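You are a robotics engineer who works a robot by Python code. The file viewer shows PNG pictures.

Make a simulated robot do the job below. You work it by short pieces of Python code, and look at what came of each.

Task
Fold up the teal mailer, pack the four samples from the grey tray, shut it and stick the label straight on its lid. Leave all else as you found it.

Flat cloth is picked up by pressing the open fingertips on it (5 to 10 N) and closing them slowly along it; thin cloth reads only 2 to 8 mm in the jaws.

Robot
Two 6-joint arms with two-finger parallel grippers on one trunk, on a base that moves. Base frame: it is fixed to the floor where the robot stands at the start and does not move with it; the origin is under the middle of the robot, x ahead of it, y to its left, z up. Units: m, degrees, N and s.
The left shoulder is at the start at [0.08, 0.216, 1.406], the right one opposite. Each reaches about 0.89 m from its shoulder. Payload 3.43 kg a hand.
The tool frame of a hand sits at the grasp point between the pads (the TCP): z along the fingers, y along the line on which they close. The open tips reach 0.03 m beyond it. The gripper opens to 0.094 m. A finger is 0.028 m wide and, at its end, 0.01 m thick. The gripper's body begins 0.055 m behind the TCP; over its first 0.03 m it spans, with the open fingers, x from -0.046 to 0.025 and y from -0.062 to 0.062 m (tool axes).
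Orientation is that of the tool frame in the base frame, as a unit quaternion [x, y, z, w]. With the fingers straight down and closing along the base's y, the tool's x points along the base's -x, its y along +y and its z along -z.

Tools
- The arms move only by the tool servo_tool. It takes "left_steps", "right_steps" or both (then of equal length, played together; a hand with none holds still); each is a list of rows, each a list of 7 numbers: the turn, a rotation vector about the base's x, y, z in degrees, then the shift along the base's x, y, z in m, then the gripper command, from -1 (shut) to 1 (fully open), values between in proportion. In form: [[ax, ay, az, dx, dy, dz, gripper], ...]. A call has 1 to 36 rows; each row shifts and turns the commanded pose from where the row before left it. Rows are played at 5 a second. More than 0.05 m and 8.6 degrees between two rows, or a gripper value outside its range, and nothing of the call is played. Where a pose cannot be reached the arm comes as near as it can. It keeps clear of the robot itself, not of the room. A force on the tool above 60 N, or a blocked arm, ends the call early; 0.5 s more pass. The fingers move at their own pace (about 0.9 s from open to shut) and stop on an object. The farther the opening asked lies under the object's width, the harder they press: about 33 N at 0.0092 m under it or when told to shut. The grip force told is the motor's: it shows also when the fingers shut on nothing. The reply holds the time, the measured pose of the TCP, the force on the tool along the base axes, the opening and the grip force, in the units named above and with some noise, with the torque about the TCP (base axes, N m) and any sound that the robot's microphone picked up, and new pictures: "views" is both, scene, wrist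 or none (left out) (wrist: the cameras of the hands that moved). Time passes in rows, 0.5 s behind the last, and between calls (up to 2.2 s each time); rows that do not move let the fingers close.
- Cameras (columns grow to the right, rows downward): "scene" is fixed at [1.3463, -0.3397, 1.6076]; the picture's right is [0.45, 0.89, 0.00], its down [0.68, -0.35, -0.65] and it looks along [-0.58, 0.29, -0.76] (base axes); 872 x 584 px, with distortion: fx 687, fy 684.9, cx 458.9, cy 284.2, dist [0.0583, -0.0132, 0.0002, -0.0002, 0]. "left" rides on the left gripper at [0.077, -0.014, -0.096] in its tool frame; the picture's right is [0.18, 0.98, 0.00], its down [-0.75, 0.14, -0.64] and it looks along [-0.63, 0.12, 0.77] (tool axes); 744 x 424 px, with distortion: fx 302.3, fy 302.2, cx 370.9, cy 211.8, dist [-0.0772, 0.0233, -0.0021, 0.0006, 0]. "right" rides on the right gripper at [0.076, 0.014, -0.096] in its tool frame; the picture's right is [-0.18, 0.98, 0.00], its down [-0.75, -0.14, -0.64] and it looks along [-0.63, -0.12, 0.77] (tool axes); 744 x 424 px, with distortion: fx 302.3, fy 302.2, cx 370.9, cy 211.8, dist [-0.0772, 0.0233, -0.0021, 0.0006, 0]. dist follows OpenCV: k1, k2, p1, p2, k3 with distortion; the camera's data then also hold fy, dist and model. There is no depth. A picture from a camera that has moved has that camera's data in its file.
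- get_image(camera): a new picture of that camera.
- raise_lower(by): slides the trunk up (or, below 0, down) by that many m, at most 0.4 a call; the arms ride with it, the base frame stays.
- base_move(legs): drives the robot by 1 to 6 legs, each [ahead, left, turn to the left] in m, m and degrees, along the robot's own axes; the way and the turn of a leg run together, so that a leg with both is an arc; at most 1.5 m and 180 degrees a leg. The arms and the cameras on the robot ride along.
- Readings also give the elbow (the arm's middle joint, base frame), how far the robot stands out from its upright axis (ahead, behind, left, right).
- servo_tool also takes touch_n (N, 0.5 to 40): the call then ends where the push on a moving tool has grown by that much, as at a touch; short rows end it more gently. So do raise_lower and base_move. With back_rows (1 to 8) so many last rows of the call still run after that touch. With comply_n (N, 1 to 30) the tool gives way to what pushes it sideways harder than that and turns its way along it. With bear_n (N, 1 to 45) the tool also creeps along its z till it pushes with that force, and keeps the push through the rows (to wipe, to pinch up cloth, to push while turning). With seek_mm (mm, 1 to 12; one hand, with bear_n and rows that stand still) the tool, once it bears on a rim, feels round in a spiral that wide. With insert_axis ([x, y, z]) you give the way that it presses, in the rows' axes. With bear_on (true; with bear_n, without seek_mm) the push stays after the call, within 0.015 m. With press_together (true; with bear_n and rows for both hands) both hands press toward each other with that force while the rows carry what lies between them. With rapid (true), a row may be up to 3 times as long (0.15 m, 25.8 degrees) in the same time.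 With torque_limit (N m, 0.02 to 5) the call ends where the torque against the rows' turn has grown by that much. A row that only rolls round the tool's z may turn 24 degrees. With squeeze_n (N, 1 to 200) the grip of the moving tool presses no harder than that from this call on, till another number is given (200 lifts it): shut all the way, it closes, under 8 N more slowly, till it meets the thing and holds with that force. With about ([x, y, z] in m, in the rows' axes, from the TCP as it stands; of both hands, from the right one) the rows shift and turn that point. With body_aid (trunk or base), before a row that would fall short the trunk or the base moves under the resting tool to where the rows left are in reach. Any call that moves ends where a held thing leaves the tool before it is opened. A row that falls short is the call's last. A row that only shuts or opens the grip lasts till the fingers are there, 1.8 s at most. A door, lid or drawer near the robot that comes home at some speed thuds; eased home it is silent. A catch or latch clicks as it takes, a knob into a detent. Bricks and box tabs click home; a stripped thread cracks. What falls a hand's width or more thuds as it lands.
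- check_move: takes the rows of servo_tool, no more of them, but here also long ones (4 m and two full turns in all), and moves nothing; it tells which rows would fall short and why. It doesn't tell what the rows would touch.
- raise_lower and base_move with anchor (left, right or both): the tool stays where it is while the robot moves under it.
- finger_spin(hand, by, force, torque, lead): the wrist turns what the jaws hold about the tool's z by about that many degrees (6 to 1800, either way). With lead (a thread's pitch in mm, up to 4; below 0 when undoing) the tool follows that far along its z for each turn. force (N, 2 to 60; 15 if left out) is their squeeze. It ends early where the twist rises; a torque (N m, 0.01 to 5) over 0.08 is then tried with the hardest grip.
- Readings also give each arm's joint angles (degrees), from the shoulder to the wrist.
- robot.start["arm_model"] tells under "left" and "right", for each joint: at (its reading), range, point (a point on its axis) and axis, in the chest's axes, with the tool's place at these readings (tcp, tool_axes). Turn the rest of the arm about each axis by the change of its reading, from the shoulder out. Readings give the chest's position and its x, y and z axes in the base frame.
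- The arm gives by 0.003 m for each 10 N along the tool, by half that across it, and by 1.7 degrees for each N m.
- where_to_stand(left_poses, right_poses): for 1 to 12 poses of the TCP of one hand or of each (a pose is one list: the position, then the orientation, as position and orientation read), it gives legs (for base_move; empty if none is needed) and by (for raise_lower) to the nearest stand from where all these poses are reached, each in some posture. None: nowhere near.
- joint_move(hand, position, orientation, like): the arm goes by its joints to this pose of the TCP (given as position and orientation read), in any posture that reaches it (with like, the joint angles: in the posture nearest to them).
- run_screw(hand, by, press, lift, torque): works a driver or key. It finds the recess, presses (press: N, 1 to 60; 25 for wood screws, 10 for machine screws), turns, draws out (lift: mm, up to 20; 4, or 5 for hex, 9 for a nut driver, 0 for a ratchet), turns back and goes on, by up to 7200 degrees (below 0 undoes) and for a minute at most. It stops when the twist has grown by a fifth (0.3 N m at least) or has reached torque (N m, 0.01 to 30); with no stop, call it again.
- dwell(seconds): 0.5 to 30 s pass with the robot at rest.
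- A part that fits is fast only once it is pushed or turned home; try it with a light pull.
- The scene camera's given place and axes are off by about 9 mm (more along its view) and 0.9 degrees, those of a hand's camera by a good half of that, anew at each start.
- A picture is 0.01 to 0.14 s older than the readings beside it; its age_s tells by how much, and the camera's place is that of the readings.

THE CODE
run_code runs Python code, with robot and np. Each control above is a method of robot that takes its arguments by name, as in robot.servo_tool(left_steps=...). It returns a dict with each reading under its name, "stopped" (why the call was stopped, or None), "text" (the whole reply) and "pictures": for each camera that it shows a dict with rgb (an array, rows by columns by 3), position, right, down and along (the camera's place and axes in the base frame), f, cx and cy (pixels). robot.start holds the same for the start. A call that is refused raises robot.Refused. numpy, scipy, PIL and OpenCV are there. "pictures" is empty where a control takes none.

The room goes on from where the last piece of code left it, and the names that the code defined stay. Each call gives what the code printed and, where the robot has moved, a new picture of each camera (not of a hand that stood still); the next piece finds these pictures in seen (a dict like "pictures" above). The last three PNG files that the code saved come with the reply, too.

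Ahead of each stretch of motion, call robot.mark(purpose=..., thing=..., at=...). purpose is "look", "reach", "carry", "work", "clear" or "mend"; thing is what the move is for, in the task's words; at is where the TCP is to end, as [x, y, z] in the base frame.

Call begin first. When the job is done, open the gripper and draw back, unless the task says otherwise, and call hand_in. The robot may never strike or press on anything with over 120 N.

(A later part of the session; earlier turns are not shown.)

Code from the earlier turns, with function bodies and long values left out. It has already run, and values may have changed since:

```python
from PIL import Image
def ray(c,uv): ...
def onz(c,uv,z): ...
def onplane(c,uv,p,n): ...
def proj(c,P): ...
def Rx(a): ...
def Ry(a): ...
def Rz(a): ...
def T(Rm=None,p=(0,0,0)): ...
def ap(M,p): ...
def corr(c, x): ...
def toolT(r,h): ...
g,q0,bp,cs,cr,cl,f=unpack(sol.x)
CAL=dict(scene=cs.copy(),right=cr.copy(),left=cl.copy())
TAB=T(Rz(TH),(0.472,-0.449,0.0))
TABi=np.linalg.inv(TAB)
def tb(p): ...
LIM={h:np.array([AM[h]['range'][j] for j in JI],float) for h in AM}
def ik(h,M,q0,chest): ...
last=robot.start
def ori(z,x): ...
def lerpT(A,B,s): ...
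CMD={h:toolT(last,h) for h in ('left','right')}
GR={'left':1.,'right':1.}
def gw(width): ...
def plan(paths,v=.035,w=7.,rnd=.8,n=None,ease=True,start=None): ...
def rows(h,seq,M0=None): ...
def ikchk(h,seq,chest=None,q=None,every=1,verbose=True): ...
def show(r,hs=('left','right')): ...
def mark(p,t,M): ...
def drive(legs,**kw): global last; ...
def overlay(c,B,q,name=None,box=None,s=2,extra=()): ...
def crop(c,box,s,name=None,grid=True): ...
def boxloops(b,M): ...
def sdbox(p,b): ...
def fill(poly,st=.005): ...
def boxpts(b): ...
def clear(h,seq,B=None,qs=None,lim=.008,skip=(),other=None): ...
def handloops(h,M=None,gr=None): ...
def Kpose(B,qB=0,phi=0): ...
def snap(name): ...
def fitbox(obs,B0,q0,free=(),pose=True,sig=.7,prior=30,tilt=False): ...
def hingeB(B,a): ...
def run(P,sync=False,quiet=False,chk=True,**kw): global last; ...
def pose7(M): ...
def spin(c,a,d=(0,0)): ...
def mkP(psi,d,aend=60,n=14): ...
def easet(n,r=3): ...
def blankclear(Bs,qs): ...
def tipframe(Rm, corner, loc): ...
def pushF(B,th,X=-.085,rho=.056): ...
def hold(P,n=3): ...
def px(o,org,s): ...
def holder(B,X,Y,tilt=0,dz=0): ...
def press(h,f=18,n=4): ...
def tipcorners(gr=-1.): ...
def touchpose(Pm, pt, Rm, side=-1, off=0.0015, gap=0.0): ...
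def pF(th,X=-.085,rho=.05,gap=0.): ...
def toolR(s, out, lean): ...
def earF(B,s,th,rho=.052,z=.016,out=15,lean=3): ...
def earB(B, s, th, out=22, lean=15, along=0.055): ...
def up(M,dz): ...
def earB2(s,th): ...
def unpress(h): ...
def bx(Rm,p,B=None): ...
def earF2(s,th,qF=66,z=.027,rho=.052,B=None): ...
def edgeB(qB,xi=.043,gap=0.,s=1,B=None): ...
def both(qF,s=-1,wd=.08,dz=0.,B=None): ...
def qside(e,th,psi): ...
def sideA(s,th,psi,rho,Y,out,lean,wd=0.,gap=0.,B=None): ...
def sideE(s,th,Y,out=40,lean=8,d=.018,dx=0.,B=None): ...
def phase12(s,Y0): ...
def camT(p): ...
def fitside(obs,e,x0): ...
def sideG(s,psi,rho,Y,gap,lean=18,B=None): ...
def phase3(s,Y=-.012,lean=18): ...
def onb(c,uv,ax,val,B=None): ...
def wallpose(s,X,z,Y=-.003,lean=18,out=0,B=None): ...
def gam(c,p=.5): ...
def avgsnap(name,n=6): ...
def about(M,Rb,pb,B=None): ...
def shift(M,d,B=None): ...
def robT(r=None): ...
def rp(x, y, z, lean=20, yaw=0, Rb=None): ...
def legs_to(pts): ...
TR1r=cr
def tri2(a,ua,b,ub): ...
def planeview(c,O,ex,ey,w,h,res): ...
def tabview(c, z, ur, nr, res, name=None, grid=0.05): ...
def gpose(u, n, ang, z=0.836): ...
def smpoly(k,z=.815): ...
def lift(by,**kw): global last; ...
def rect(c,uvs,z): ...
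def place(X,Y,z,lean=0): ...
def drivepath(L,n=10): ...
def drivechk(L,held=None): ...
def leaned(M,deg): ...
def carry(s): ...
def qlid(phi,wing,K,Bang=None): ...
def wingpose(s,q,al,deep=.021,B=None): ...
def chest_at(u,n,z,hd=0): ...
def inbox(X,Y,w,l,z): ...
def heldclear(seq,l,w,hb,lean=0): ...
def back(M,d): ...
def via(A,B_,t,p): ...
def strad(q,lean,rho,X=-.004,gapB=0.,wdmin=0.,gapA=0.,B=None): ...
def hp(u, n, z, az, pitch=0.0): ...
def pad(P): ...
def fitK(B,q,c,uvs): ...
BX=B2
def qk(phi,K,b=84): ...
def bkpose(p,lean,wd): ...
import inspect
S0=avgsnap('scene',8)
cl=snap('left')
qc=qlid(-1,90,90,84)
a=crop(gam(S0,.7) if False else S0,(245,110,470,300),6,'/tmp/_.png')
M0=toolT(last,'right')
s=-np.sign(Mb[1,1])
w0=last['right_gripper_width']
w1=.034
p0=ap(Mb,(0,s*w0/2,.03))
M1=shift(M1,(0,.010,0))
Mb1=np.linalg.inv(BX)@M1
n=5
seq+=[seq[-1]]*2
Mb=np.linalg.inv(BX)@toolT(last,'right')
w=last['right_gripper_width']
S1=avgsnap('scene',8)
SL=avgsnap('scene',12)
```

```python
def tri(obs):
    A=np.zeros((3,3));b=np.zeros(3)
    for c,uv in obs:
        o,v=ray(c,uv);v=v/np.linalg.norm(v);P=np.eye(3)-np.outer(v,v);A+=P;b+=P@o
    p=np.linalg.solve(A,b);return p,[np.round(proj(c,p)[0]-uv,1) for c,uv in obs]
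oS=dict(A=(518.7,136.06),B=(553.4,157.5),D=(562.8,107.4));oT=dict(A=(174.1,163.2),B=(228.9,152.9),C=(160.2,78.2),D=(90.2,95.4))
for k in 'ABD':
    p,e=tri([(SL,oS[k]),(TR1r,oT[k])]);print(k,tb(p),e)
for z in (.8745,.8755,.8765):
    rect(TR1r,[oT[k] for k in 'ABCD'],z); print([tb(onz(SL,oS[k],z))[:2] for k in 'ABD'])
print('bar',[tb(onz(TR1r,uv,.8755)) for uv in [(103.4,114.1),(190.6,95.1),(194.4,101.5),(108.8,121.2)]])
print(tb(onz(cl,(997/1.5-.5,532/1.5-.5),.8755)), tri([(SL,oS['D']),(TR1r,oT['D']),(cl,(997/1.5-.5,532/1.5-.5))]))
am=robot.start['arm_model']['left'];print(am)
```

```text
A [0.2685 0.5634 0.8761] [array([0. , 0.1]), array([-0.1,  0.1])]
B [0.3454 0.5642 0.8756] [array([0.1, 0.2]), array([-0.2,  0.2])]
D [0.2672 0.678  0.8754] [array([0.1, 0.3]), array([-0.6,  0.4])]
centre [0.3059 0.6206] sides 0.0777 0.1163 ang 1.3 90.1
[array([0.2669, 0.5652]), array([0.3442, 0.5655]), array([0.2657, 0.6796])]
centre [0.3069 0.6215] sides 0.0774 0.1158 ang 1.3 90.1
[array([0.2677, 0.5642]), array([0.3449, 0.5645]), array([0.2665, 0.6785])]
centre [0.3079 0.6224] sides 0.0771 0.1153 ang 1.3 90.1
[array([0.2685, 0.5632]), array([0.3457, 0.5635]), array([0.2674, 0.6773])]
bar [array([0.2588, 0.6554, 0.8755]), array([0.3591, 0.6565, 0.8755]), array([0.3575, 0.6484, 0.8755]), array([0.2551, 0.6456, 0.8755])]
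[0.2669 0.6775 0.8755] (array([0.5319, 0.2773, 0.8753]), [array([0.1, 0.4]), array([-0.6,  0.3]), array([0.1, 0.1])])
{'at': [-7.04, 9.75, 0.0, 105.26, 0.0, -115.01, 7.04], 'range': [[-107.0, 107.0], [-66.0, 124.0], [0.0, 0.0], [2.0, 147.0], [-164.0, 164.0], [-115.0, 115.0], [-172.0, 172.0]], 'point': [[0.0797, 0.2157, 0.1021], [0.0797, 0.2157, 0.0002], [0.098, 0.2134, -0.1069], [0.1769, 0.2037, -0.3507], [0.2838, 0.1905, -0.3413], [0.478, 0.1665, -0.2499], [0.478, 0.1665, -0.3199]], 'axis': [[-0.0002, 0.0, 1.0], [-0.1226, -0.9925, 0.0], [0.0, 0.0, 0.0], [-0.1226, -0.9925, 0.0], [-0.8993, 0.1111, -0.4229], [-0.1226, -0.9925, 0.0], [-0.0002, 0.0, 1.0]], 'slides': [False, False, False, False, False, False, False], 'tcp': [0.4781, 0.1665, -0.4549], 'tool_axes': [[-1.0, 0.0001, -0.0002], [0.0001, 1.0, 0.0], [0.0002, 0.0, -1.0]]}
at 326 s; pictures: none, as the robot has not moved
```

```python
LU,LN,LZ=.3060,.678,.8757
PICK=hp(LU,LN-.016+.03,LZ,-89.5,0)
PRE=back(PICK,.05)
import itertools
def best(h,M,ch,seeds):
    o=[]
    for q0 in seeds:
        q,e=ik(h,M,np.array(q0,float),ch);o.append((e,q))
    return min(o,key=lambda t:t[0])
print(LIM['left'].T)
for cz in (1.15,1.22,1.3):
  for n_ in (.45,.52,.6,.68):
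    for hd in (0,):
        ch=chest_at(-.325,n_,cz,hd);s=''
        for M in (PRE,PICK):
            e,q=best('left',M,ch,[(10,50,40,-80,-100,0),(10,50,40,80,-100,0),(10,50,40,80,-100,90)]);s+=' e%.0f %s'%(e*1000,q.round())
        print(cz,n_,hd,s)
PL=hp(.1694-.068,.274,.8022+.076+.025,.8,13)
for cz in (1.15,1.22,1.3):
  for u_,n_ in ((-.43,.32),(-.47,.32),(-.47,.25),(-.5,.2)):
        ch=chest_at(u_,n_,cz,0);s=''
        e,q=best('left',PL,ch,[(-30,0,100,60,-40,0),(-30,0,100,-60,-40,0),(-30,0,100,60,-40,-90)]);s+=' e%.0f %s'%(e*1000,q.round())
        for Y in (-.05,.05):
            e,q=best('right',BX@tipframe(Rx(-25)@ori((0,0,-1),(-1,0,0)),(-.02,Y,.076),(0,0,.03)),ch,[(0,10,90,0,-90,-66)]);s+=' | e%.0f %s'%(e*1000,q.round())
        print(cz,u_,n_,s)
```

```text
[[-107.  -66.    2. -164. -115. -172.]
 [ 107.  124.  147.  164.  115.  172.]]
1.15 0.45 0  e6 [  27.   50.   35.   87. -115.   -6.] e0 [  23.   44.   45.   90. -112.   -1.]
1.15 0.52 0  e0 [  21.   42.   49.   90. -111.    1.] e0 [  16.   38.   56.   91. -106.    5.]
1.15 0.6 0  e0 [  13.   36.   59.   91. -103.    6.] e0 [  8.  34.  63.  91. -98.   7.]
1.15 0.68 0  e0 [  5.  34.  64.  91. -95.   8.] e0 [  0.  33.  65.  90. -90.   8.]
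1.22 0.45 0  e16 [  28.   55.   12.   79. -112.  -25.] e3 [  23.   54.   12.   81. -110.  -25.]
1.22 0.52 0  e0 [  21.   49.   22.   83. -109.  -20.] e0 [  16.   42.   37.   87. -106.  -12.]
1.22 0.6 0  e0 [  13.   39.   42.   88. -103.   -9.] e0 [  8.  36.  47.  89. -98.  -7.]
1.22 0.68 0  e0 [  5.  35.  49.  89. -95.  -6.] e0 [  0.  35.  50.  90. -90.  -6.]
1.3 0.45 0  e46 [  28.   50.   12.   75. -105.  -31.] e34 [  23.   49.   12.   78. -103.  -31.]
1.3 0.52 0  e29 [  22.   48.   12.   79. -102.  -31.] e20 [  17.   48.   12.   81. -100.  -31.]
1.3 0.6 0  e16 [ 14.  47.  12.  83. -98. -31.] e11 [  8.  47.  12.  86. -95. -31.]
1.3 0.68 0  e8 [  5.  47.  12.  87. -92. -31.] e7 [  0.  46.  12.  90. -88. -31.]
1.15 -0.43 0.32  e0 [-46.   8. 118. -52. -66. 131.] | e0 [ -20.   38.   98.   -9. -112.  -76.] | e24 [ -25.   24.  121.  -12. -115.  -74.]
1.15 -0.47 0.32  e0 [-42.  12. 112. 131.  62. -50.] | e0 [ -18.   43.   88.   -8. -107.  -76.] | e12 [ -22.   30.  112.  -10. -115.  -75.]
1.15 -0.47 0.25  e0 [-34.   6. 120. 140.  59. -58.] | e0 [ -25.   47.   81.  -10. -104.  -70.] | e5 [ -30.   35.  104.  -13. -115.  -69.]
1.15 -0.5 0.2  e0 [-24.   6. 120. 150.  54. -65.] | e0 [-28.  55.  64. -11. -96. -66.] | e0 [ -33.   42.   91.  -14. -111.  -65.]
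1.22 -0.43 0.32  e0 [-46.   3. 109. 123.  58. -37.] | e0 [ -20.   32.   95.   -8. -103.  -74.] | e0 [ -24.   20.  116.  -11. -112.  -72.]
1.22 -0.47 0.32  e0 [-42.   8. 104. 125.  55. -39.] | e0 [-18.  37.  85.  -7. -98. -75.] | e0 [ -22.   24.  108.   -9. -108.  -73.]
1.22 -0.47 0.25  e0 [-34.   1. 112. -47. -49. 133.] | e0 [-25.  41.  77. -10. -95. -69.] | e0 [ -30.   28.  101.  -12. -107.  -67.]
1.22 -0.5 0.2  e0 [-24.   1. 112. -37. -44. 124.] | e0 [-28.  50.  60. -11. -88. -64.] | e0 [ -33.   36.   88.  -13. -102.  -63.]
1.3 -0.43 0.32  e0 [-46.   1.  97. -66. -52. 158.] | e0 [-20.  27.  88.  -8. -91. -73.] | e0 [-24.  13. 109. -10. -99. -70.]
1.3 -0.47 0.32  e0 [-42.   6.  92. -64. -47. 157.] | e0 [-18.  33.  77.  -7. -86. -73.] | e0 [-22.  18. 101.  -9. -96. -71.]
1.3 -0.47 0.25  e0 [-34.  -1. 100. 122.  41. -31.] | e0 [-25.  37.  69. -10. -84. -67.] | e0 [-30.  23.  94. -12. -95. -64.]
1.3 -0.5 0.2  e0 [-24.  -1.  99. 131.  33. -40.] | e0 [-28.  48.  50. -12. -76. -62.] | e0 [-33.  31.  81. -13. -90. -60.]
at 326 s; pictures: none, as the robot has not moved
```

```python
ST1=(-.325,.56,0);DZ=.20
Rb1=TAB@T(Rz(0),(ST1[0],ST1[1],0));Rb1[2,3]=0
Rb0=robT()
unpress('left');unpress('right')
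L1=up(Rb0@np.linalg.inv(Rb1)@PRE,DZ)
La=up(CMD['left'],.05)
RPK=Rb0@T(Ry(-35)@ori((0,0,-1),(0,-1,0)),(.52,-.20,.99))
Ra=shift(CMD['right'],(0,.004,.035))
PP=plan({'left':[La,(L1,gw(.024))],'right':[Ra,(RPK,-1)]},v=.035,w=7)
print(len(PP['left']))
QL,_=ikchk('left',PP['left']);QR,_=ikchk('right',PP['right'])
qc=qlid(-1,90,90,90)
clear('left',PP['left'],BX,qc,other=PP['right']);clear('right',PP['right'],BX,qc)
print(robot.check_move(**{h+'_steps':rows(h,s) for h,s in PP.items()})['text'])
RP1=Rb1@np.linalg.inv(Rb0)@RPK;print(tb(RP1[:3,3]))
ikchk('right',[RP1],chest_at(ST1[0],ST1[1],1.21),QR[-1]);ikchk('left',[PRE,PICK],chest_at(ST1[0],ST1[1],1.21),QL[-1])
Bi=np.linalg.inv(BX)
for (a,ga),(b,gb) in list(zip(PP['left'],PP['right']))[:9]: print(ap(Bi@a,(0,0,.03)),ap(Bi@b,(0,0,.03)),round(ga,2),round(gb,2))
```

```text
15
left maxerr mm 0.0@11 min [  -6.   23.   36.   12. -106.  -11.] max [ 17.  43.  83.  87. -87.   9.] end [  17.   43.   36.   87. -106.  -11.] jump 7
right maxerr mm 0.0@12 min [-25.  -1.  89.  -6. -93. -88.] max [ -2.  14. 118.  -1. -82. -66.] end [ -2.  -1. 118.  -1. -82. -88.] jump 3
left close: tip-/Tf -2@0, tip+/Sf -2@0, tip-/Sf -0@0, tip+/Tf 0@0, tip-/If 0@0, tip-/L 3@0, tip-/Wf 4@0, tip+/If 7@0
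right close: tip+/F -2@0, tip-/L 0@0, tip+/K 5@0, tip+/L 7@1
every row is in reach
[0.195 0.36  0.99 ]
right maxerr mm 15.1@0 min [  -3.   17.  137.   -2. -115.  -89.] max [  -3.   17.  137.   -2. -115.  -89.] end [  -3.   17.  137.   -2. -115.  -89.] jump 0
left maxerr mm 0.0@0 min [  12.   38.   39.   87. -107.  -10.] max [  17.   41.   46.   89. -102.   -6.] end [  12.   38.   46.   89. -102.   -6.] jump 7
[ 0.1268 -0.008   0.0797] [-0.0036  0.0692  0.0717] -1.0 -0.28
[ 0.127  -0.0082  0.0977] [-0.0059  0.0701  0.0802] -1.0 -0.29
[ 0.1278 -0.0091  0.1206] [-0.0114  0.0712  0.0924] -0.98 -0.31
[ 0.1297 -0.0109  0.1371] [-0.0211  0.072   0.1033] -0.94 -0.35
[ 0.132  -0.0131  0.1502] [-0.0346  0.0722  0.1117] -0.89 -0.4
[ 0.1346 -0.0153  0.1634] [-0.0505  0.0722  0.1183] -0.85 -0.47
[ 0.1375 -0.0175  0.1769] [-0.0674  0.0721  0.1243] -0.8 -0.54
[ 0.1407 -0.0197  0.1907] [-0.0846  0.0719  0.13  ] -0.75 -0.61
[ 0.1442 -0.0219  0.2048] [-0.1018  0.0718  0.1358] -0.71 -0.67
at 326 s; pictures: scene
```

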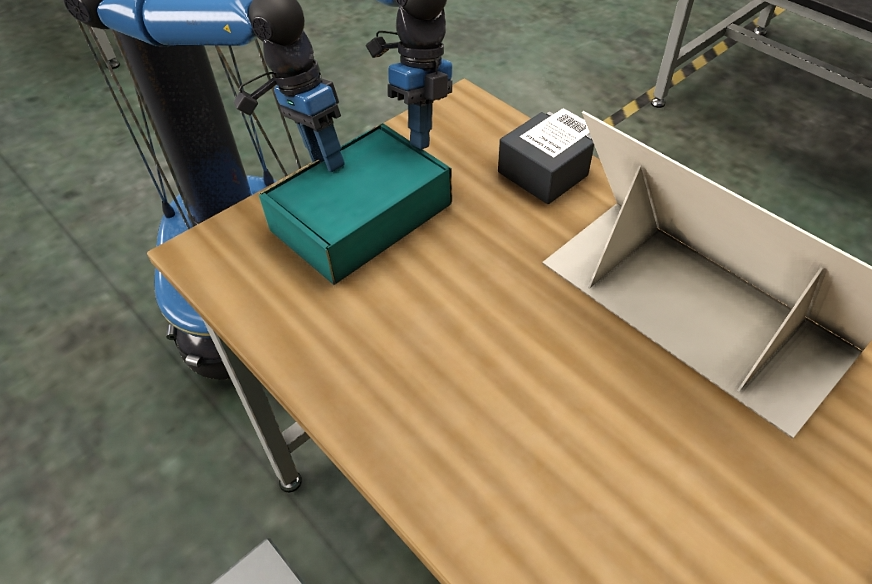

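```python
RPK=Rb0@T(Ry(-45)@ori((0,0,-1),(0,-1,0)),(.56,-.21,.975))
Ra=shift(CMD['right'],(0,.008,.05))
PP=plan({'left':[La,(L1,gw(.024))],'right':[Ra,(RPK,-1)]},v=.035,w=7)
QR,_=ikchk('right',PP['right'])
RP1=Rb1@np.linalg.inv(Rb0)@RPK
q_,e_=ikchk('right',[RP1],chest_at(ST1[0],ST1[1],1.21),QR[-1])
clear('right',PP['right'],BX,qc)
assert max(e_)<.001
mark('clear','teal mailer',L1)
r=run(PP,sync=True)
S2=avgsnap('scene',8);overlay(S2,BX,qc,'b.png',(245,110,470,300),6)
```

```text
right maxerr mm 0.0@7 min [-25.  -1.  89.  -7. -94. -90.] max [ -0.  14. 111.  -0. -65. -66.] end [ -0.  -1. 111.  -0. -65. -90.] jump 4
right maxerr mm 0.0@0 min [  -1.   16.  132.   -1. -103.  -89.] max [  -1.   16.  132.   -1. -103.  -89.] end [  -1.   16.  132.   -1. -103.  -89.] jump 0
right close: tip+/F -2@0, tip-/L 1@0, tip+/K 6@0
stopped: None t 329.2
left tab [0.1994 0.4931 1.0692] dev [-0.5  1.6 -6.5] 0.6deg F(tab) [-0.  -0.1  0. ] M [-0.04 -0.03  0.02] w 0.0235 gf 0.1 q [  17.   43.   36.   86. -106.  -12.]
right tab [0.127  0.1007 0.9719] dev [ 3.8  0.1 -3.1] 0.4deg F(tab) [ 0.5 -0.4 -0.6] M [-0.   -0.05  0.02] w 0.0 gf 23.9 q [ -0.  -1. 111.  -1. -65. -89.]
  | left joints allow a turn about the tool's z of: [160.0, -180.0]
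  | right joints allow a turn about the tool's z of: [260.0, -80.0]
at 329 s; pictures: scene, right, left, b.png
```

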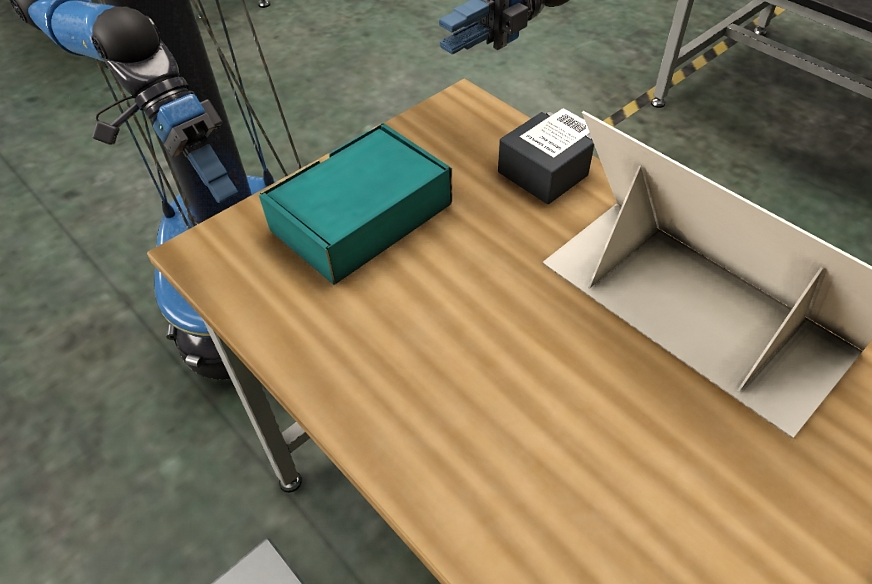

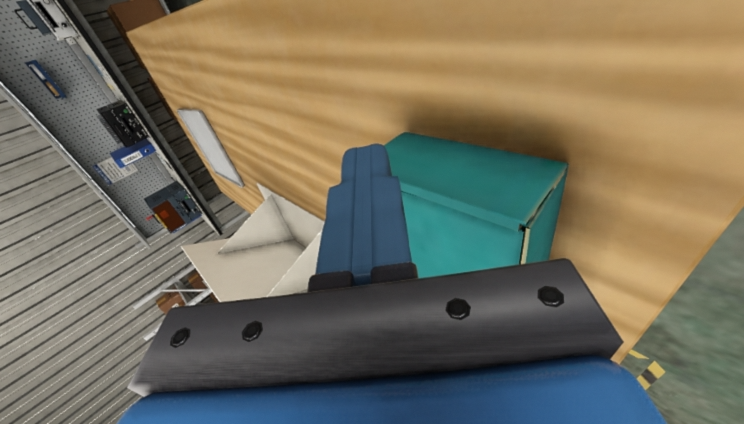

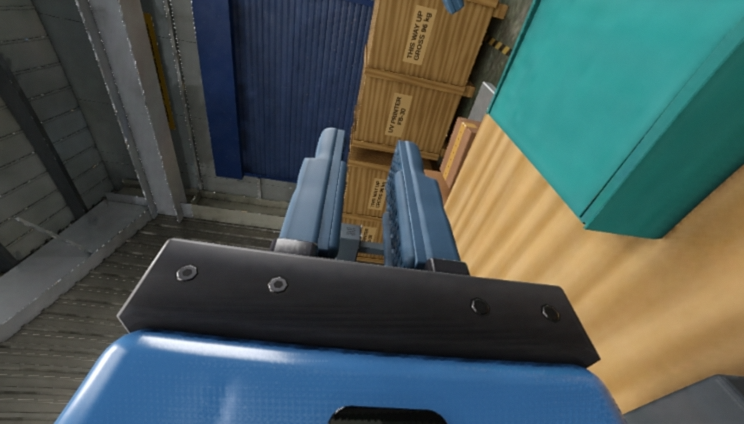

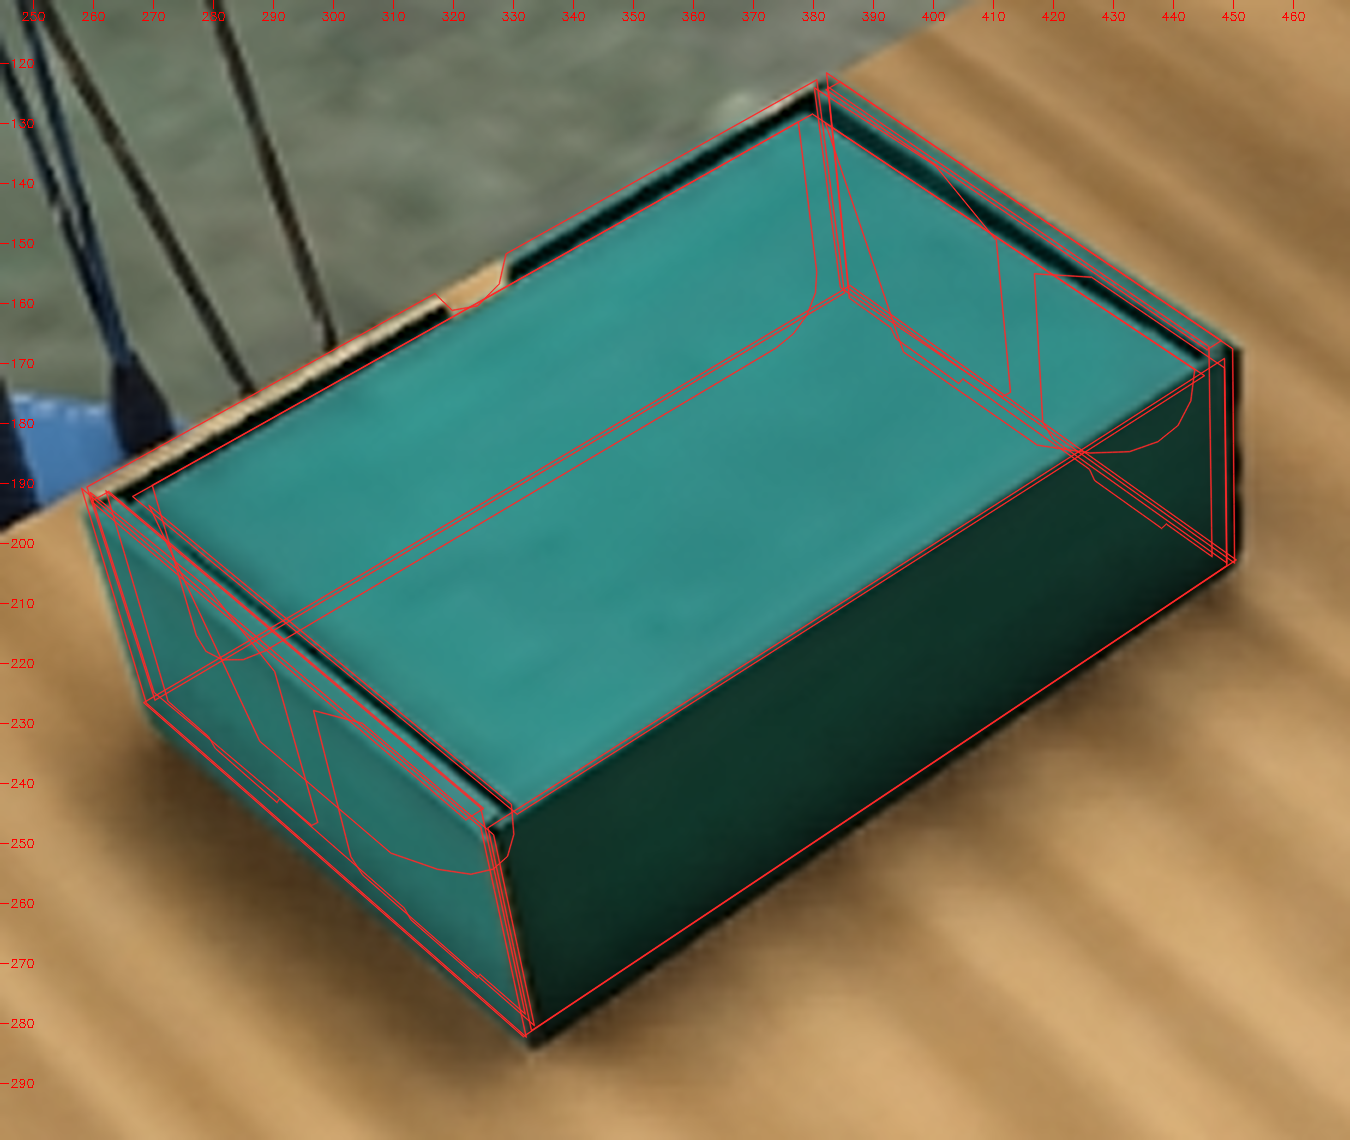

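```python
Q=qc
L=legs_to([ST1]);print(L);drivechk(L)
mark('reach','label',PRE)
r=drive(L)
tip=tb(ap(CMD['left'],(0,0,.03)));print('left tip',tip,'right tip',tb(ap(CMD['right'],(0,0,.03))))
if not r['stopped'] and tip[1]>LN+.012:
    r=lift(round(float(LZ-tip[2]),4),anchor='right');show(r)
    print('left tip',tb(ap(CMD['left'],(0,0,.03))))
```

```text
[[0.10639430208497068, 0.24148133857736795, 0.9000000000000057]]
left {'box': np.float64(0.178), 'card': np.float64(0.2), 'disp': np.float64(0.142)}
right {'box': np.float64(0.062), 'card': np.float64(0.221), 'disp': np.float64(0.184)}
axis to table 0.325 end [-0.325  0.56   0.   ]
stopped: None t 331.6
left tab [0.3064 0.7477 1.0685] dev [0. 0. 0.] 0.0deg F(tab) [ 0.1 -1.3 -0.4] M [-0.05  0.   -0.01] w 0.0235 gf 0.1 q [  17.   43.   36.   86. -106.  -12.]
right tab [0.2364 0.3537 0.9716] dev [0. 0. 0.] 0.0deg F(tab) [ 0.  -0.5 -1. ] M [-0.01 -0.01  0.  ] w 0.0 gf 23.7 q [ -0.  -1. 111.  -1. -65. -89.]
robot [-0.0065, -0.0009, 16.8] tab [-0.3286  0.5673  0.    ] chest [-0.005, -0.0021, 1.4106] stands [0.68, 0.41, 0.43, 0.34]
left tip [0.3065 0.7177 1.0682] right tip [0.2575 0.3536 0.9503]
chest [-0.0047, -0.0042, 1.2176] None
stopped: None t 335.1
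left tab [0.305  0.744  0.8781] dev [0. 0. 0.] 0.0deg F(tab) [ 0.8 -0.5  0.8] M [ 0.02 -0.01  0.01] w 0.0235 gf 0.0 q [  17.   43.   36.   86. -106.  -12.]
right tab [0.2363 0.3514 0.9731] dev [0. 0. 0.] 0.0deg F(tab) [ 0.3  0.3 -0.2] M [0.01 0.03 0.01] w 0.0 gf 23.2 q [  -0.   15.  131.   -1. -101.  -90.]
left tip [0.3051 0.714  0.8778]
at 335 s; pictures: scene, right, left
```

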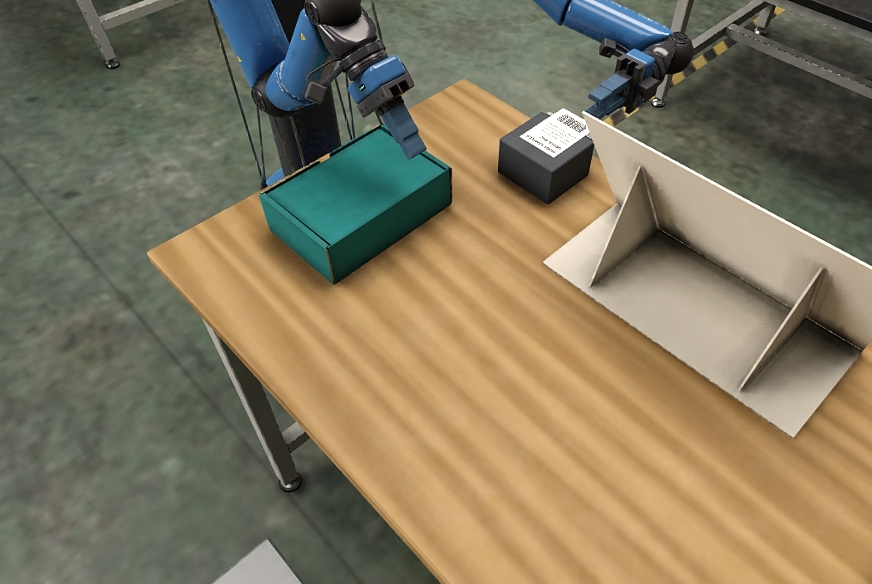

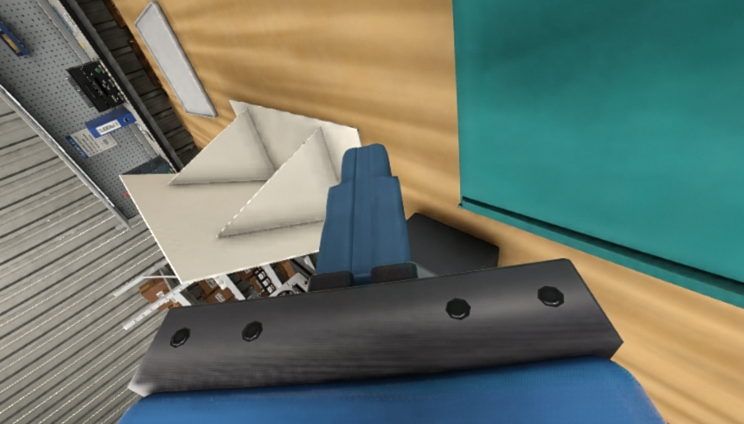

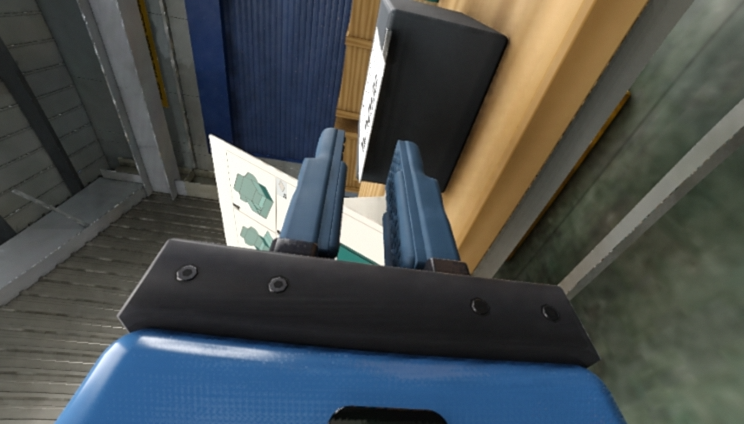

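```python
cL=avgsnap('left',5)
LP=ap(TAB,[(.2683,.5637,LZ),(.3452,.5643,LZ),(.3443,.6788,LZ),(.2672,.678,LZ)])
print(proj(cL,LP))
box=(320,0,440,200)
a=crop(dict(cL,rgb=gam(cL,.7)),box,5,'/tmp/_.png')
Ml=toolT(last,'left');w=last['left_gripper_width']
ex=[LP]+[ap(Ml,[(-.014,s*w/2,0),(-.014,s*w/2,.03),(.014,s*w/2,.03),(.014,s*w/2,0)]) for s in (1,-1)]
b=overlay(dict(cL,rgb=gam(cL,.7)),None,Q,None,box,5,ex)
Image.fromarray(np.hstack([a,b])).save('a.png')
print((TABi@Ml).round(4))
```

```text
[[375.822   23.7901]
 [359.4489 113.0677]
 [357.2738 182.2819]
 [382.4896  60.2198]]
[[-1.     -0.0012  0.005   0.305 ]
 [-0.005   0.0116 -0.9999  0.744 ]
 [ 0.0011 -0.9999 -0.0116  0.8781]
 [ 0.      0.      0.      1.    ]]
at 335 s; pictures: a.png
```

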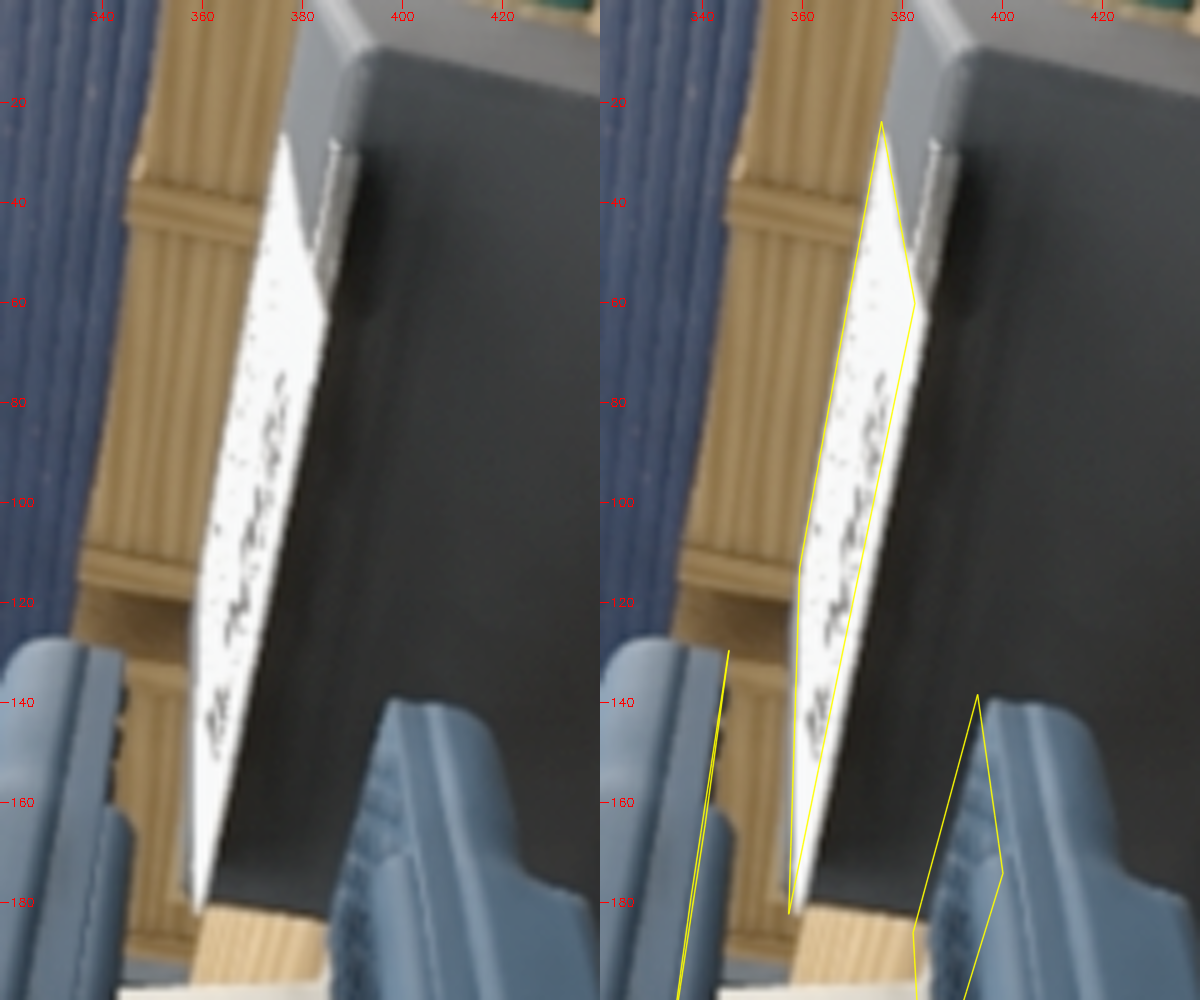

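```python
LZ=.8746
PICK=hp(.3058,LN-.016+.03,LZ,-89.6,0)
mark('reach','label',PICK)
r=run(plan({'left':[(PICK,gw(.014))]},v=.02),sync=True)
Ml=toolT(last,'left');print('tip',tb(ap(Ml,(0,0,.03))))
cL=avgsnap('left',4);w=last['left_gripper_width']
LP=ap(TAB,[(.2683,.5637,LZ),(.3452,.5643,LZ),(.3443,.6788,LZ),(.2672,.678,LZ)])
box=(310,20,440,260)
ex=[LP]+[ap(Ml,[(-.014,s*w/2,0),(-.014,s*w/2,.03),(.014,s*w/2,.03),(.014,s*w/2,0)]) for s in (1,-1)]
Image.fromarray(np.hstack([crop(dict(cL,rgb=gam(cL,.7)),box,5,'/tmp/_.png'),overlay(dict(cL,rgb=gam(cL,.7)),None,Q,None,box,5,ex)])).save('a.png')
```

```text
stopped: None t 337.0
left tab [0.3059 0.6947 0.8742] dev [ 0.1  2.7 -0.4] 0.2deg F(tab) [-0.6  0.5  1.2] M [-0.    0.03  0.01] w 0.0147 gf 0.0 q [  12.   39.   42.   88. -102.   -9.]
right tab [0.2365 0.3515 0.9727] dev [ 0.1  0.1 -0.4] 0.0deg F(tab) [-0.  -0.5 -0.4] M [ 0.01 -0.    0.02] w 0.0 gf 23.5 q [  -0.   15.  131.   -1. -101.  -90.]
  | left joints allow a turn about the tool's z of: [160.0, -180.0]
tip [0.306  0.6647 0.8742]
at 337 s; pictures: scene, left, a.png
```

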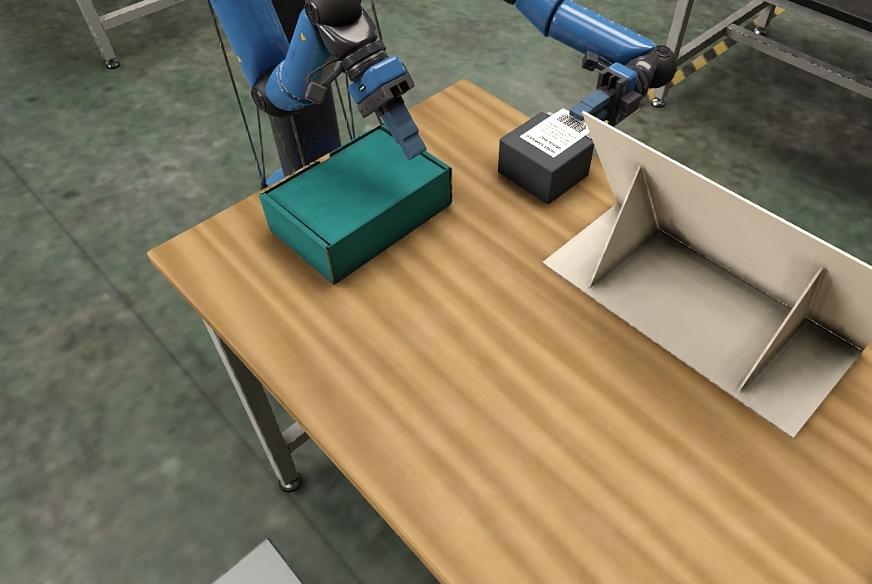

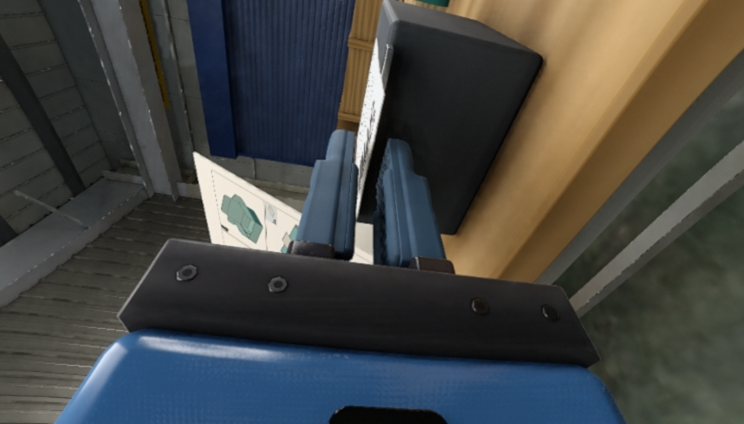

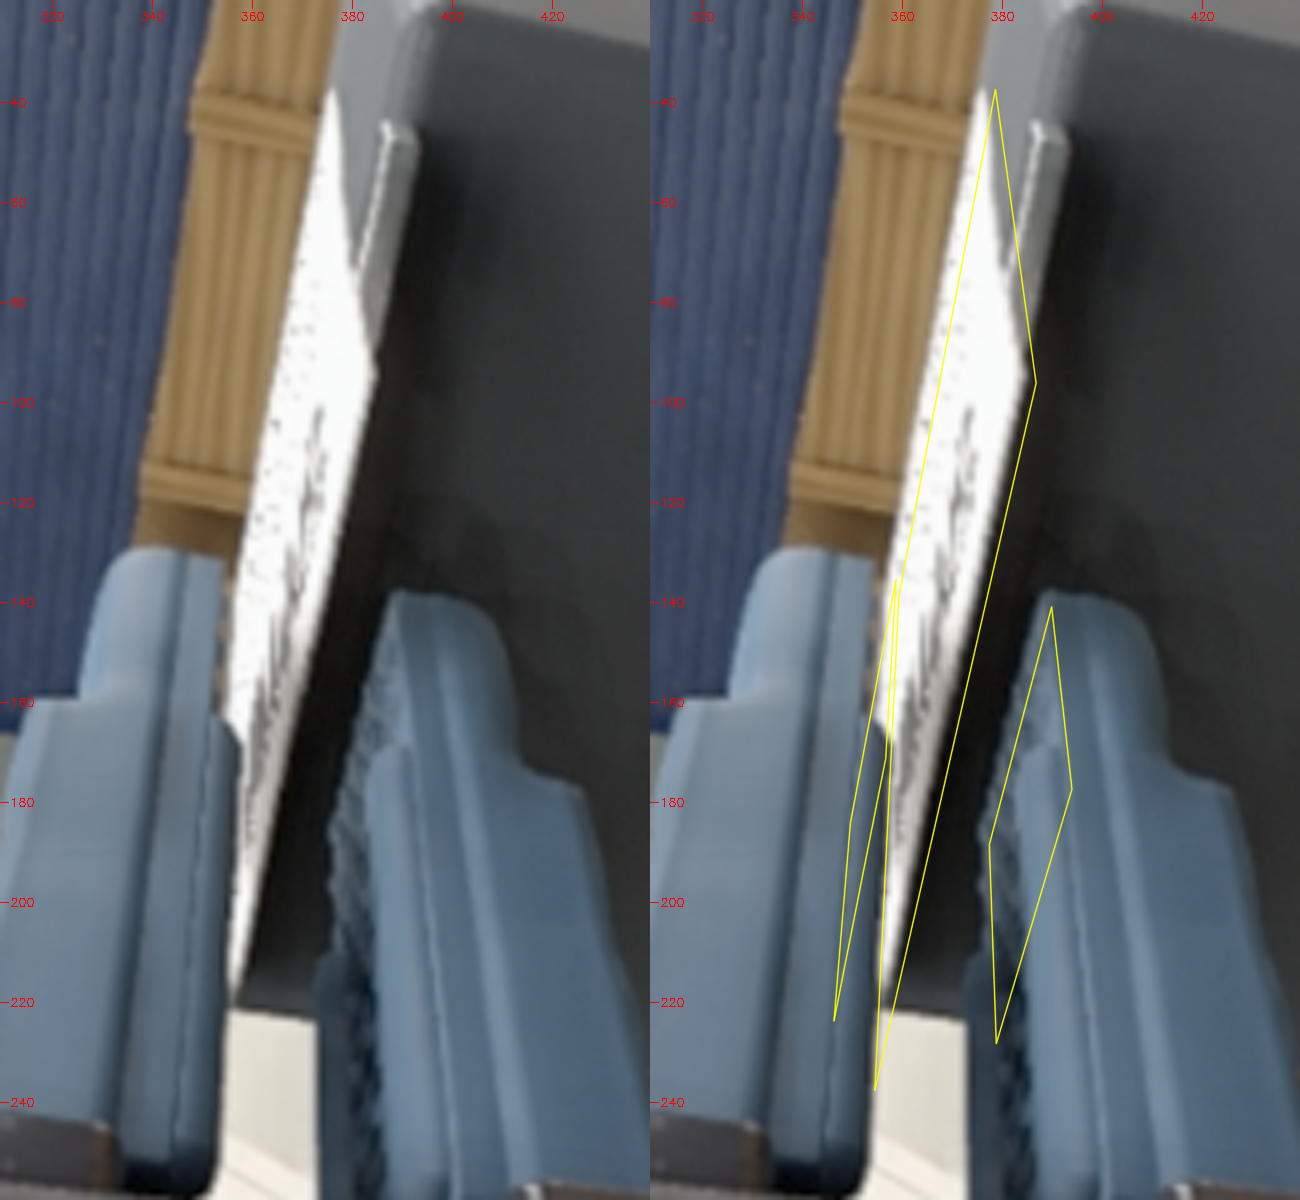

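```python
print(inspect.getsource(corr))
def camT(c): return T(np.array([c['right'],c['down'],c['along']]).T,c['position'])
cM=corr(last['pictures']['left'],CAL['left']);C2T=np.linalg.inv(toolT(last,'left'))@camT(cM)
ct=dict(cL,position=C2T[:3,3],right=C2T[:3,0],down=C2T[:3,1],along=C2T[:3,2])
print('tips',onplane(ct,(354,132),(0,0,.03),(0,0,1)),onplane(ct,(388.5,138.5),(0,0,.03),(0,0,1)))
for uv in [(384.3,95),(370.5,157),(357,219)]: print(onplane(ct,uv,(0,0,.0167),(0,0,1)))
print('far',onplane(ct,(376,37),(0,0,.1307),(0,0,1)))
Ts=np.array([tb((camT(snap('left'))@np.linalg.inv(C2T))[:3,3]) for i in range(6)]);print(Ts.mean(0),Ts.std(0))
```

```text
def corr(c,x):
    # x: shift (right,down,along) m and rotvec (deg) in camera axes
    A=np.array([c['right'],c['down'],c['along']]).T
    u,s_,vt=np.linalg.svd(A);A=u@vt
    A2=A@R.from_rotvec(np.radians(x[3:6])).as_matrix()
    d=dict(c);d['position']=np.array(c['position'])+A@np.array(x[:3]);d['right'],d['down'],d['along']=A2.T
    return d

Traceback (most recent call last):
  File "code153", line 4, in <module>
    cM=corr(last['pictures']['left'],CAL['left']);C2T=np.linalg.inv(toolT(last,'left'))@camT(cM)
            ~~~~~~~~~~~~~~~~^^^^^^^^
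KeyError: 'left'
at 337 s; pictures: none, as the robot has not moved
```

```python
c0=corr(robot.start['pictures']['left'],CAL['left']);C2T=np.linalg.inv(toolT(robot.start,'left'))@camT(c0);print(C2T.round(4))
ct=dict(cL,position=C2T[:3,3],right=C2T[:3,0],down=C2T[:3,1],along=C2T[:3,2])
print('tips',onplane(ct,(354,132),(0,0,.03),(0,0,1)),onplane(ct,(388.5,138.5),(0,0,.03),(0,0,1)))
for uv in [(384.3,95),(370.5,157),(357,219)]: print(onplane(ct,uv,(0,0,.0167),(0,0,1)))
print('far',onplane(ct,(376,37),(0,0,.1307),(0,0,1)))
Ts=np.array([tb((camT(snap('left'))@np.linalg.inv(C2T))[:3,3]) for i in range(6)]);print(Ts.mean(0),Ts.std(0))
```

```text
[[ 0.1911 -0.7441 -0.6402  0.0766]
 [ 0.9815  0.1405  0.1297 -0.0135]
 [-0.0066 -0.6531  0.7572 -0.0992]
 [ 0.      0.      0.      1.    ]]
tips [ 0.0137 -0.0083  0.03  ] [0.0134 0.008  0.03  ]
[0.0375 0.0001 0.0167]
[0.0098 0.0001 0.0167]
[-0.0275  0.0002  0.0167]
far [ 0.0369 -0.0008  0.1307]
[0.3049 0.6934 0.8755] [0. 0. 0.]
at 337 s; pictures: none, as the robot has not moved
```

```python
CMD['left']=camT(snap('left'))@np.linalg.inv(C2T)
M=CMD['left']@T(None,(0,0,.0015))
mark('reach','label',M)
r=run({'left':[(M,-1)]*4},squeeze_n=30)
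GRASP=toolT(last,'left');print(tb(ap(GRASP,(0,0,.03))))
f=np.array(last['left_ft_force'])
if np.linalg.norm(f)<6:
    M1=T(None,TAB[:3,:3]@np.array([0,.014,.010]))@M
    mark('carry','label',M1)
    r=run(plan({'left':[M1]},v=.005),touch_n=6)
S3=avgsnap('scene',4);Image.fromarray(crop(S3,(490,55,670,210),6,'/tmp/_.png')).save('a.png')
```

```text
stopped: None t 337.9
left tab [0.3063 0.6927 0.8746] dev [ 1.4  0.8 -0.9] 0.2deg F(tab) [ 0.1 -0.   2.6] M [-0.14  0.01 -0.25] w 0.0002 gf 33.3 q [  12.   40.   41.   88. -102.   -9.]
right tab [0.2361 0.3513 0.9728] dev [-0.2 -0.  -0.3] 0.0deg F(tab) [-0.1 -0.5  0.6] M [ 0.02  0.   -0.02] w 0.0 gf 23.6 q [  -0.   15.  131.   -1. -101.  -90.]
  | left_mean force: [-0.03, -0.03, 2.58]
  | right_mean force: [-0.11, 0.16, -0.25]
  | left joints allow a turn about the tool's z of: [160.0, -180.0]
[0.3064 0.6627 0.8747]
stopped: None t 339.6
left tab [0.304  0.7048 0.8855] dev [-0.9 -1.1  0. ] 0.1deg F(tab) [ 0.4 -0.3  0.3] M [ 0.   -0.02  0.05] w 0.0002 gf 32.4 q [  13.   39.   44.   88. -103.   -7.]
right tab [0.2365 0.3515 0.9727] dev [ 0.1  0.1 -0.4] 0.0deg F(tab) [-0.1  0.6 -0.2] M [0.01 0.01 0.  ] w 0.0 gf 23.1 q [  -0.   15.  131.   -1. -101.  -90.]
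  | left joints allow a turn about the tool's z of: [160.0, -180.0]
at 340 s; pictures: scene, left, a.png
```

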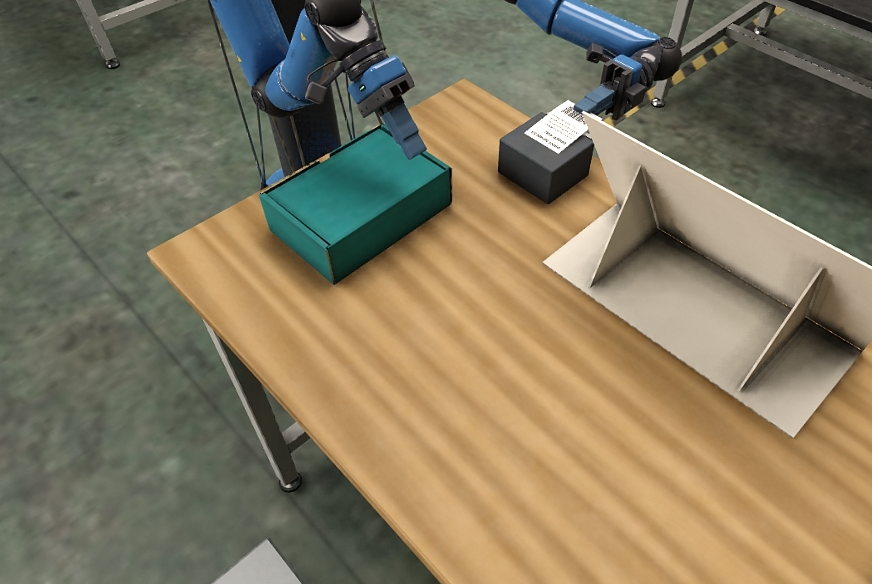

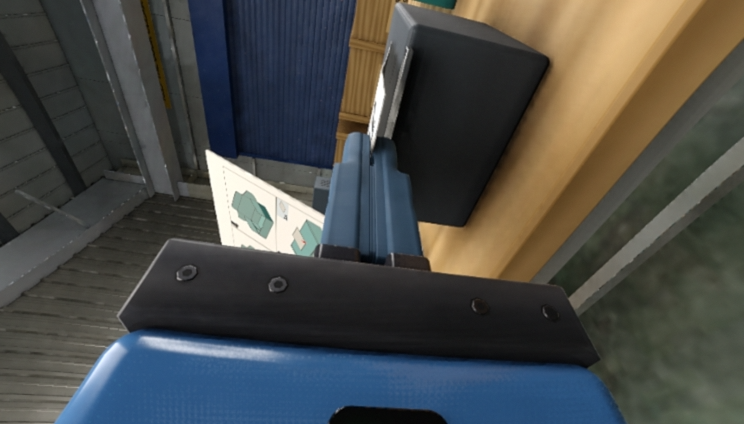

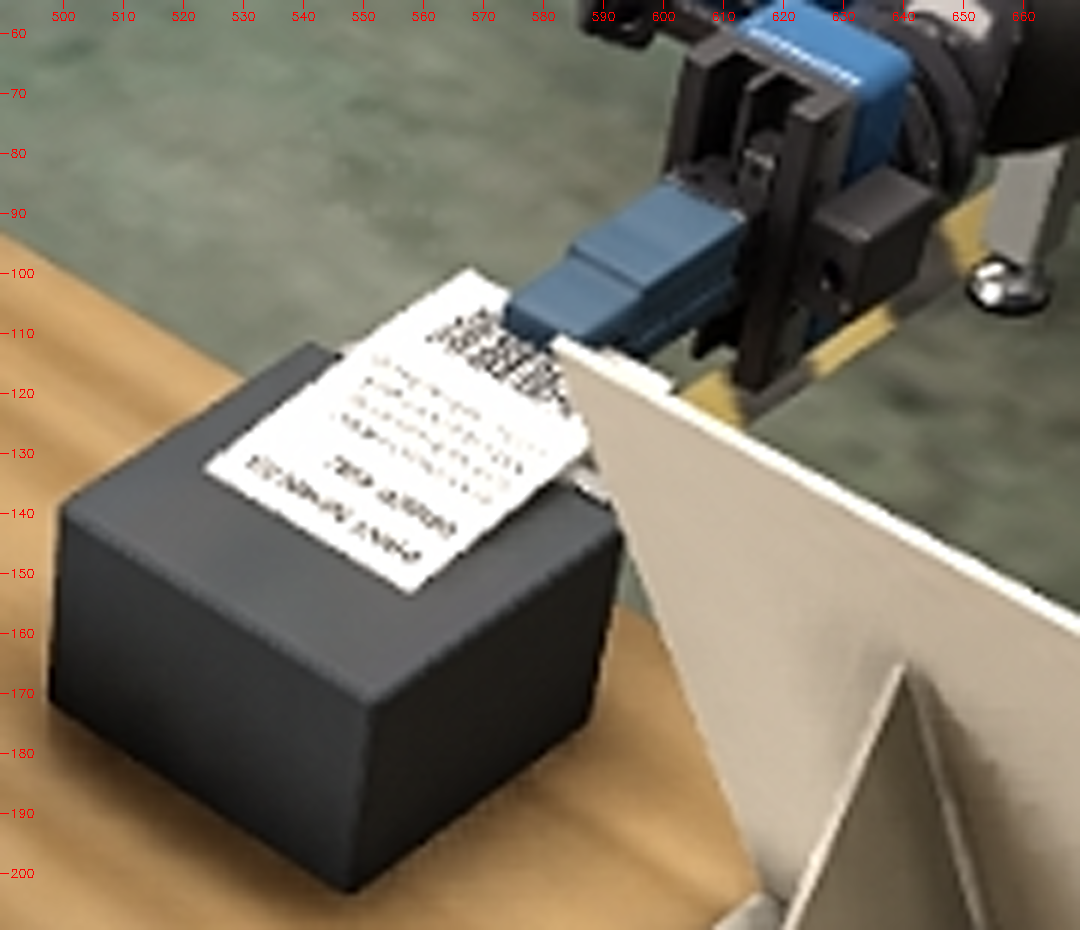

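```python
ST2=(-.47,.25,0)
Rb2=TAB@T(Rz(0),(ST2[0],ST2[1],0));Rb2[2,3]=0
Rb0=robT()
CAR=Rb0@np.linalg.inv(Rb2)@hp(.10,.274,.99,.8,8)
W=[hp(.302,.712,.94,-84,0),hp(.28,.68,.99,-50,6),CAR]
PP=plan({'left':W},v=.03,w=6)
print(len(PP['left']),tb(CAR[:3,3]))
QL,_=ikchk('left',PP['left']);print(QL.round())
clear('left',PP['left'],BX,Q,other=(CMD['right'],-1))
print(robot.check_move(left_steps=rows('left',PP['left']))['text'])
print(np.array([tb(ap(M,(0,0,.13))) for M,_ in PP['left']]).round(3))
cL=avgsnap('left',4);Image.fromarray(crop(dict(cL,rgb=gam(cL,.8)),(330,20,440,170),7,'/tmp/_.png')).save('a.png')
```

```text
19 [0.2414 0.59   0.99  ]
left maxerr mm 0.0@14 min [ -34.    2.   48.  -43. -102.   -5.] max [ 14.  38. 125.  91. -44. 124.] end [-34.   5. 122. -43. -55. 124.] jump 16
[[  13.   38.   48.   89. -102.   -5.]
 [  14.   36.   55.   90. -101.    0.]
 [  14.   32.   64.   91.  -98.    7.]
 [  14.   29.   74.   90.  -93.   12.]
 [  14.   25.   82.   87.  -88.   18.]
 [  13.   21.   90.   84.  -82.   22.]
 [  12.   18.   97.   79.  -77.   27.]
 [  10.   15.  104.   74.  -72.   33.]
 [   8.   12.  110.   67.  -67.   38.]
 [   5.    9.  114.   59.  -61.   44.]
 [   1.    7.  118.   50.  -56.   51.]
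 [  -3.    4.  121.   39.  -50.   59.]
 [  -9.    3.  123.   26.  -46.   69.]
 [ -14.    2.  125.   10.  -44.   82.]
 [ -20.    2.  125.   -6.  -44.   95.]
 [ -25.    2.  124.  -22.  -47.  108.]
 [ -30.    3.  123.  -34.  -51.  117.]
 [ -33.    4.  122.  -41.  -54.  122.]
 [ -34.    5.  122.  -43.  -55.  124.]
 [ -34.    5.  122.  -43.  -55.  124.]]
left close: none
every row is in reach
[[0.307 0.577 0.892]
 [0.31  0.578 0.908]
 [0.316 0.58  0.929]
 [0.323 0.579 0.944]
 [0.332 0.577 0.951]
 [0.341 0.577 0.957]
 [0.349 0.577 0.964]
 [0.356 0.578 0.97 ]
 [0.363 0.579 0.974]
 [0.368 0.579 0.976]
 [0.372 0.579 0.975]
 [0.375 0.579 0.975]
 [0.377 0.581 0.974]
 [0.378 0.582 0.974]
 [0.378 0.584 0.973]
 [0.376 0.587 0.973]
 [0.373 0.589 0.972]
 [0.371 0.591 0.972]
 [0.37  0.592 0.972]]
at 340 s; pictures: scene, a.png
```

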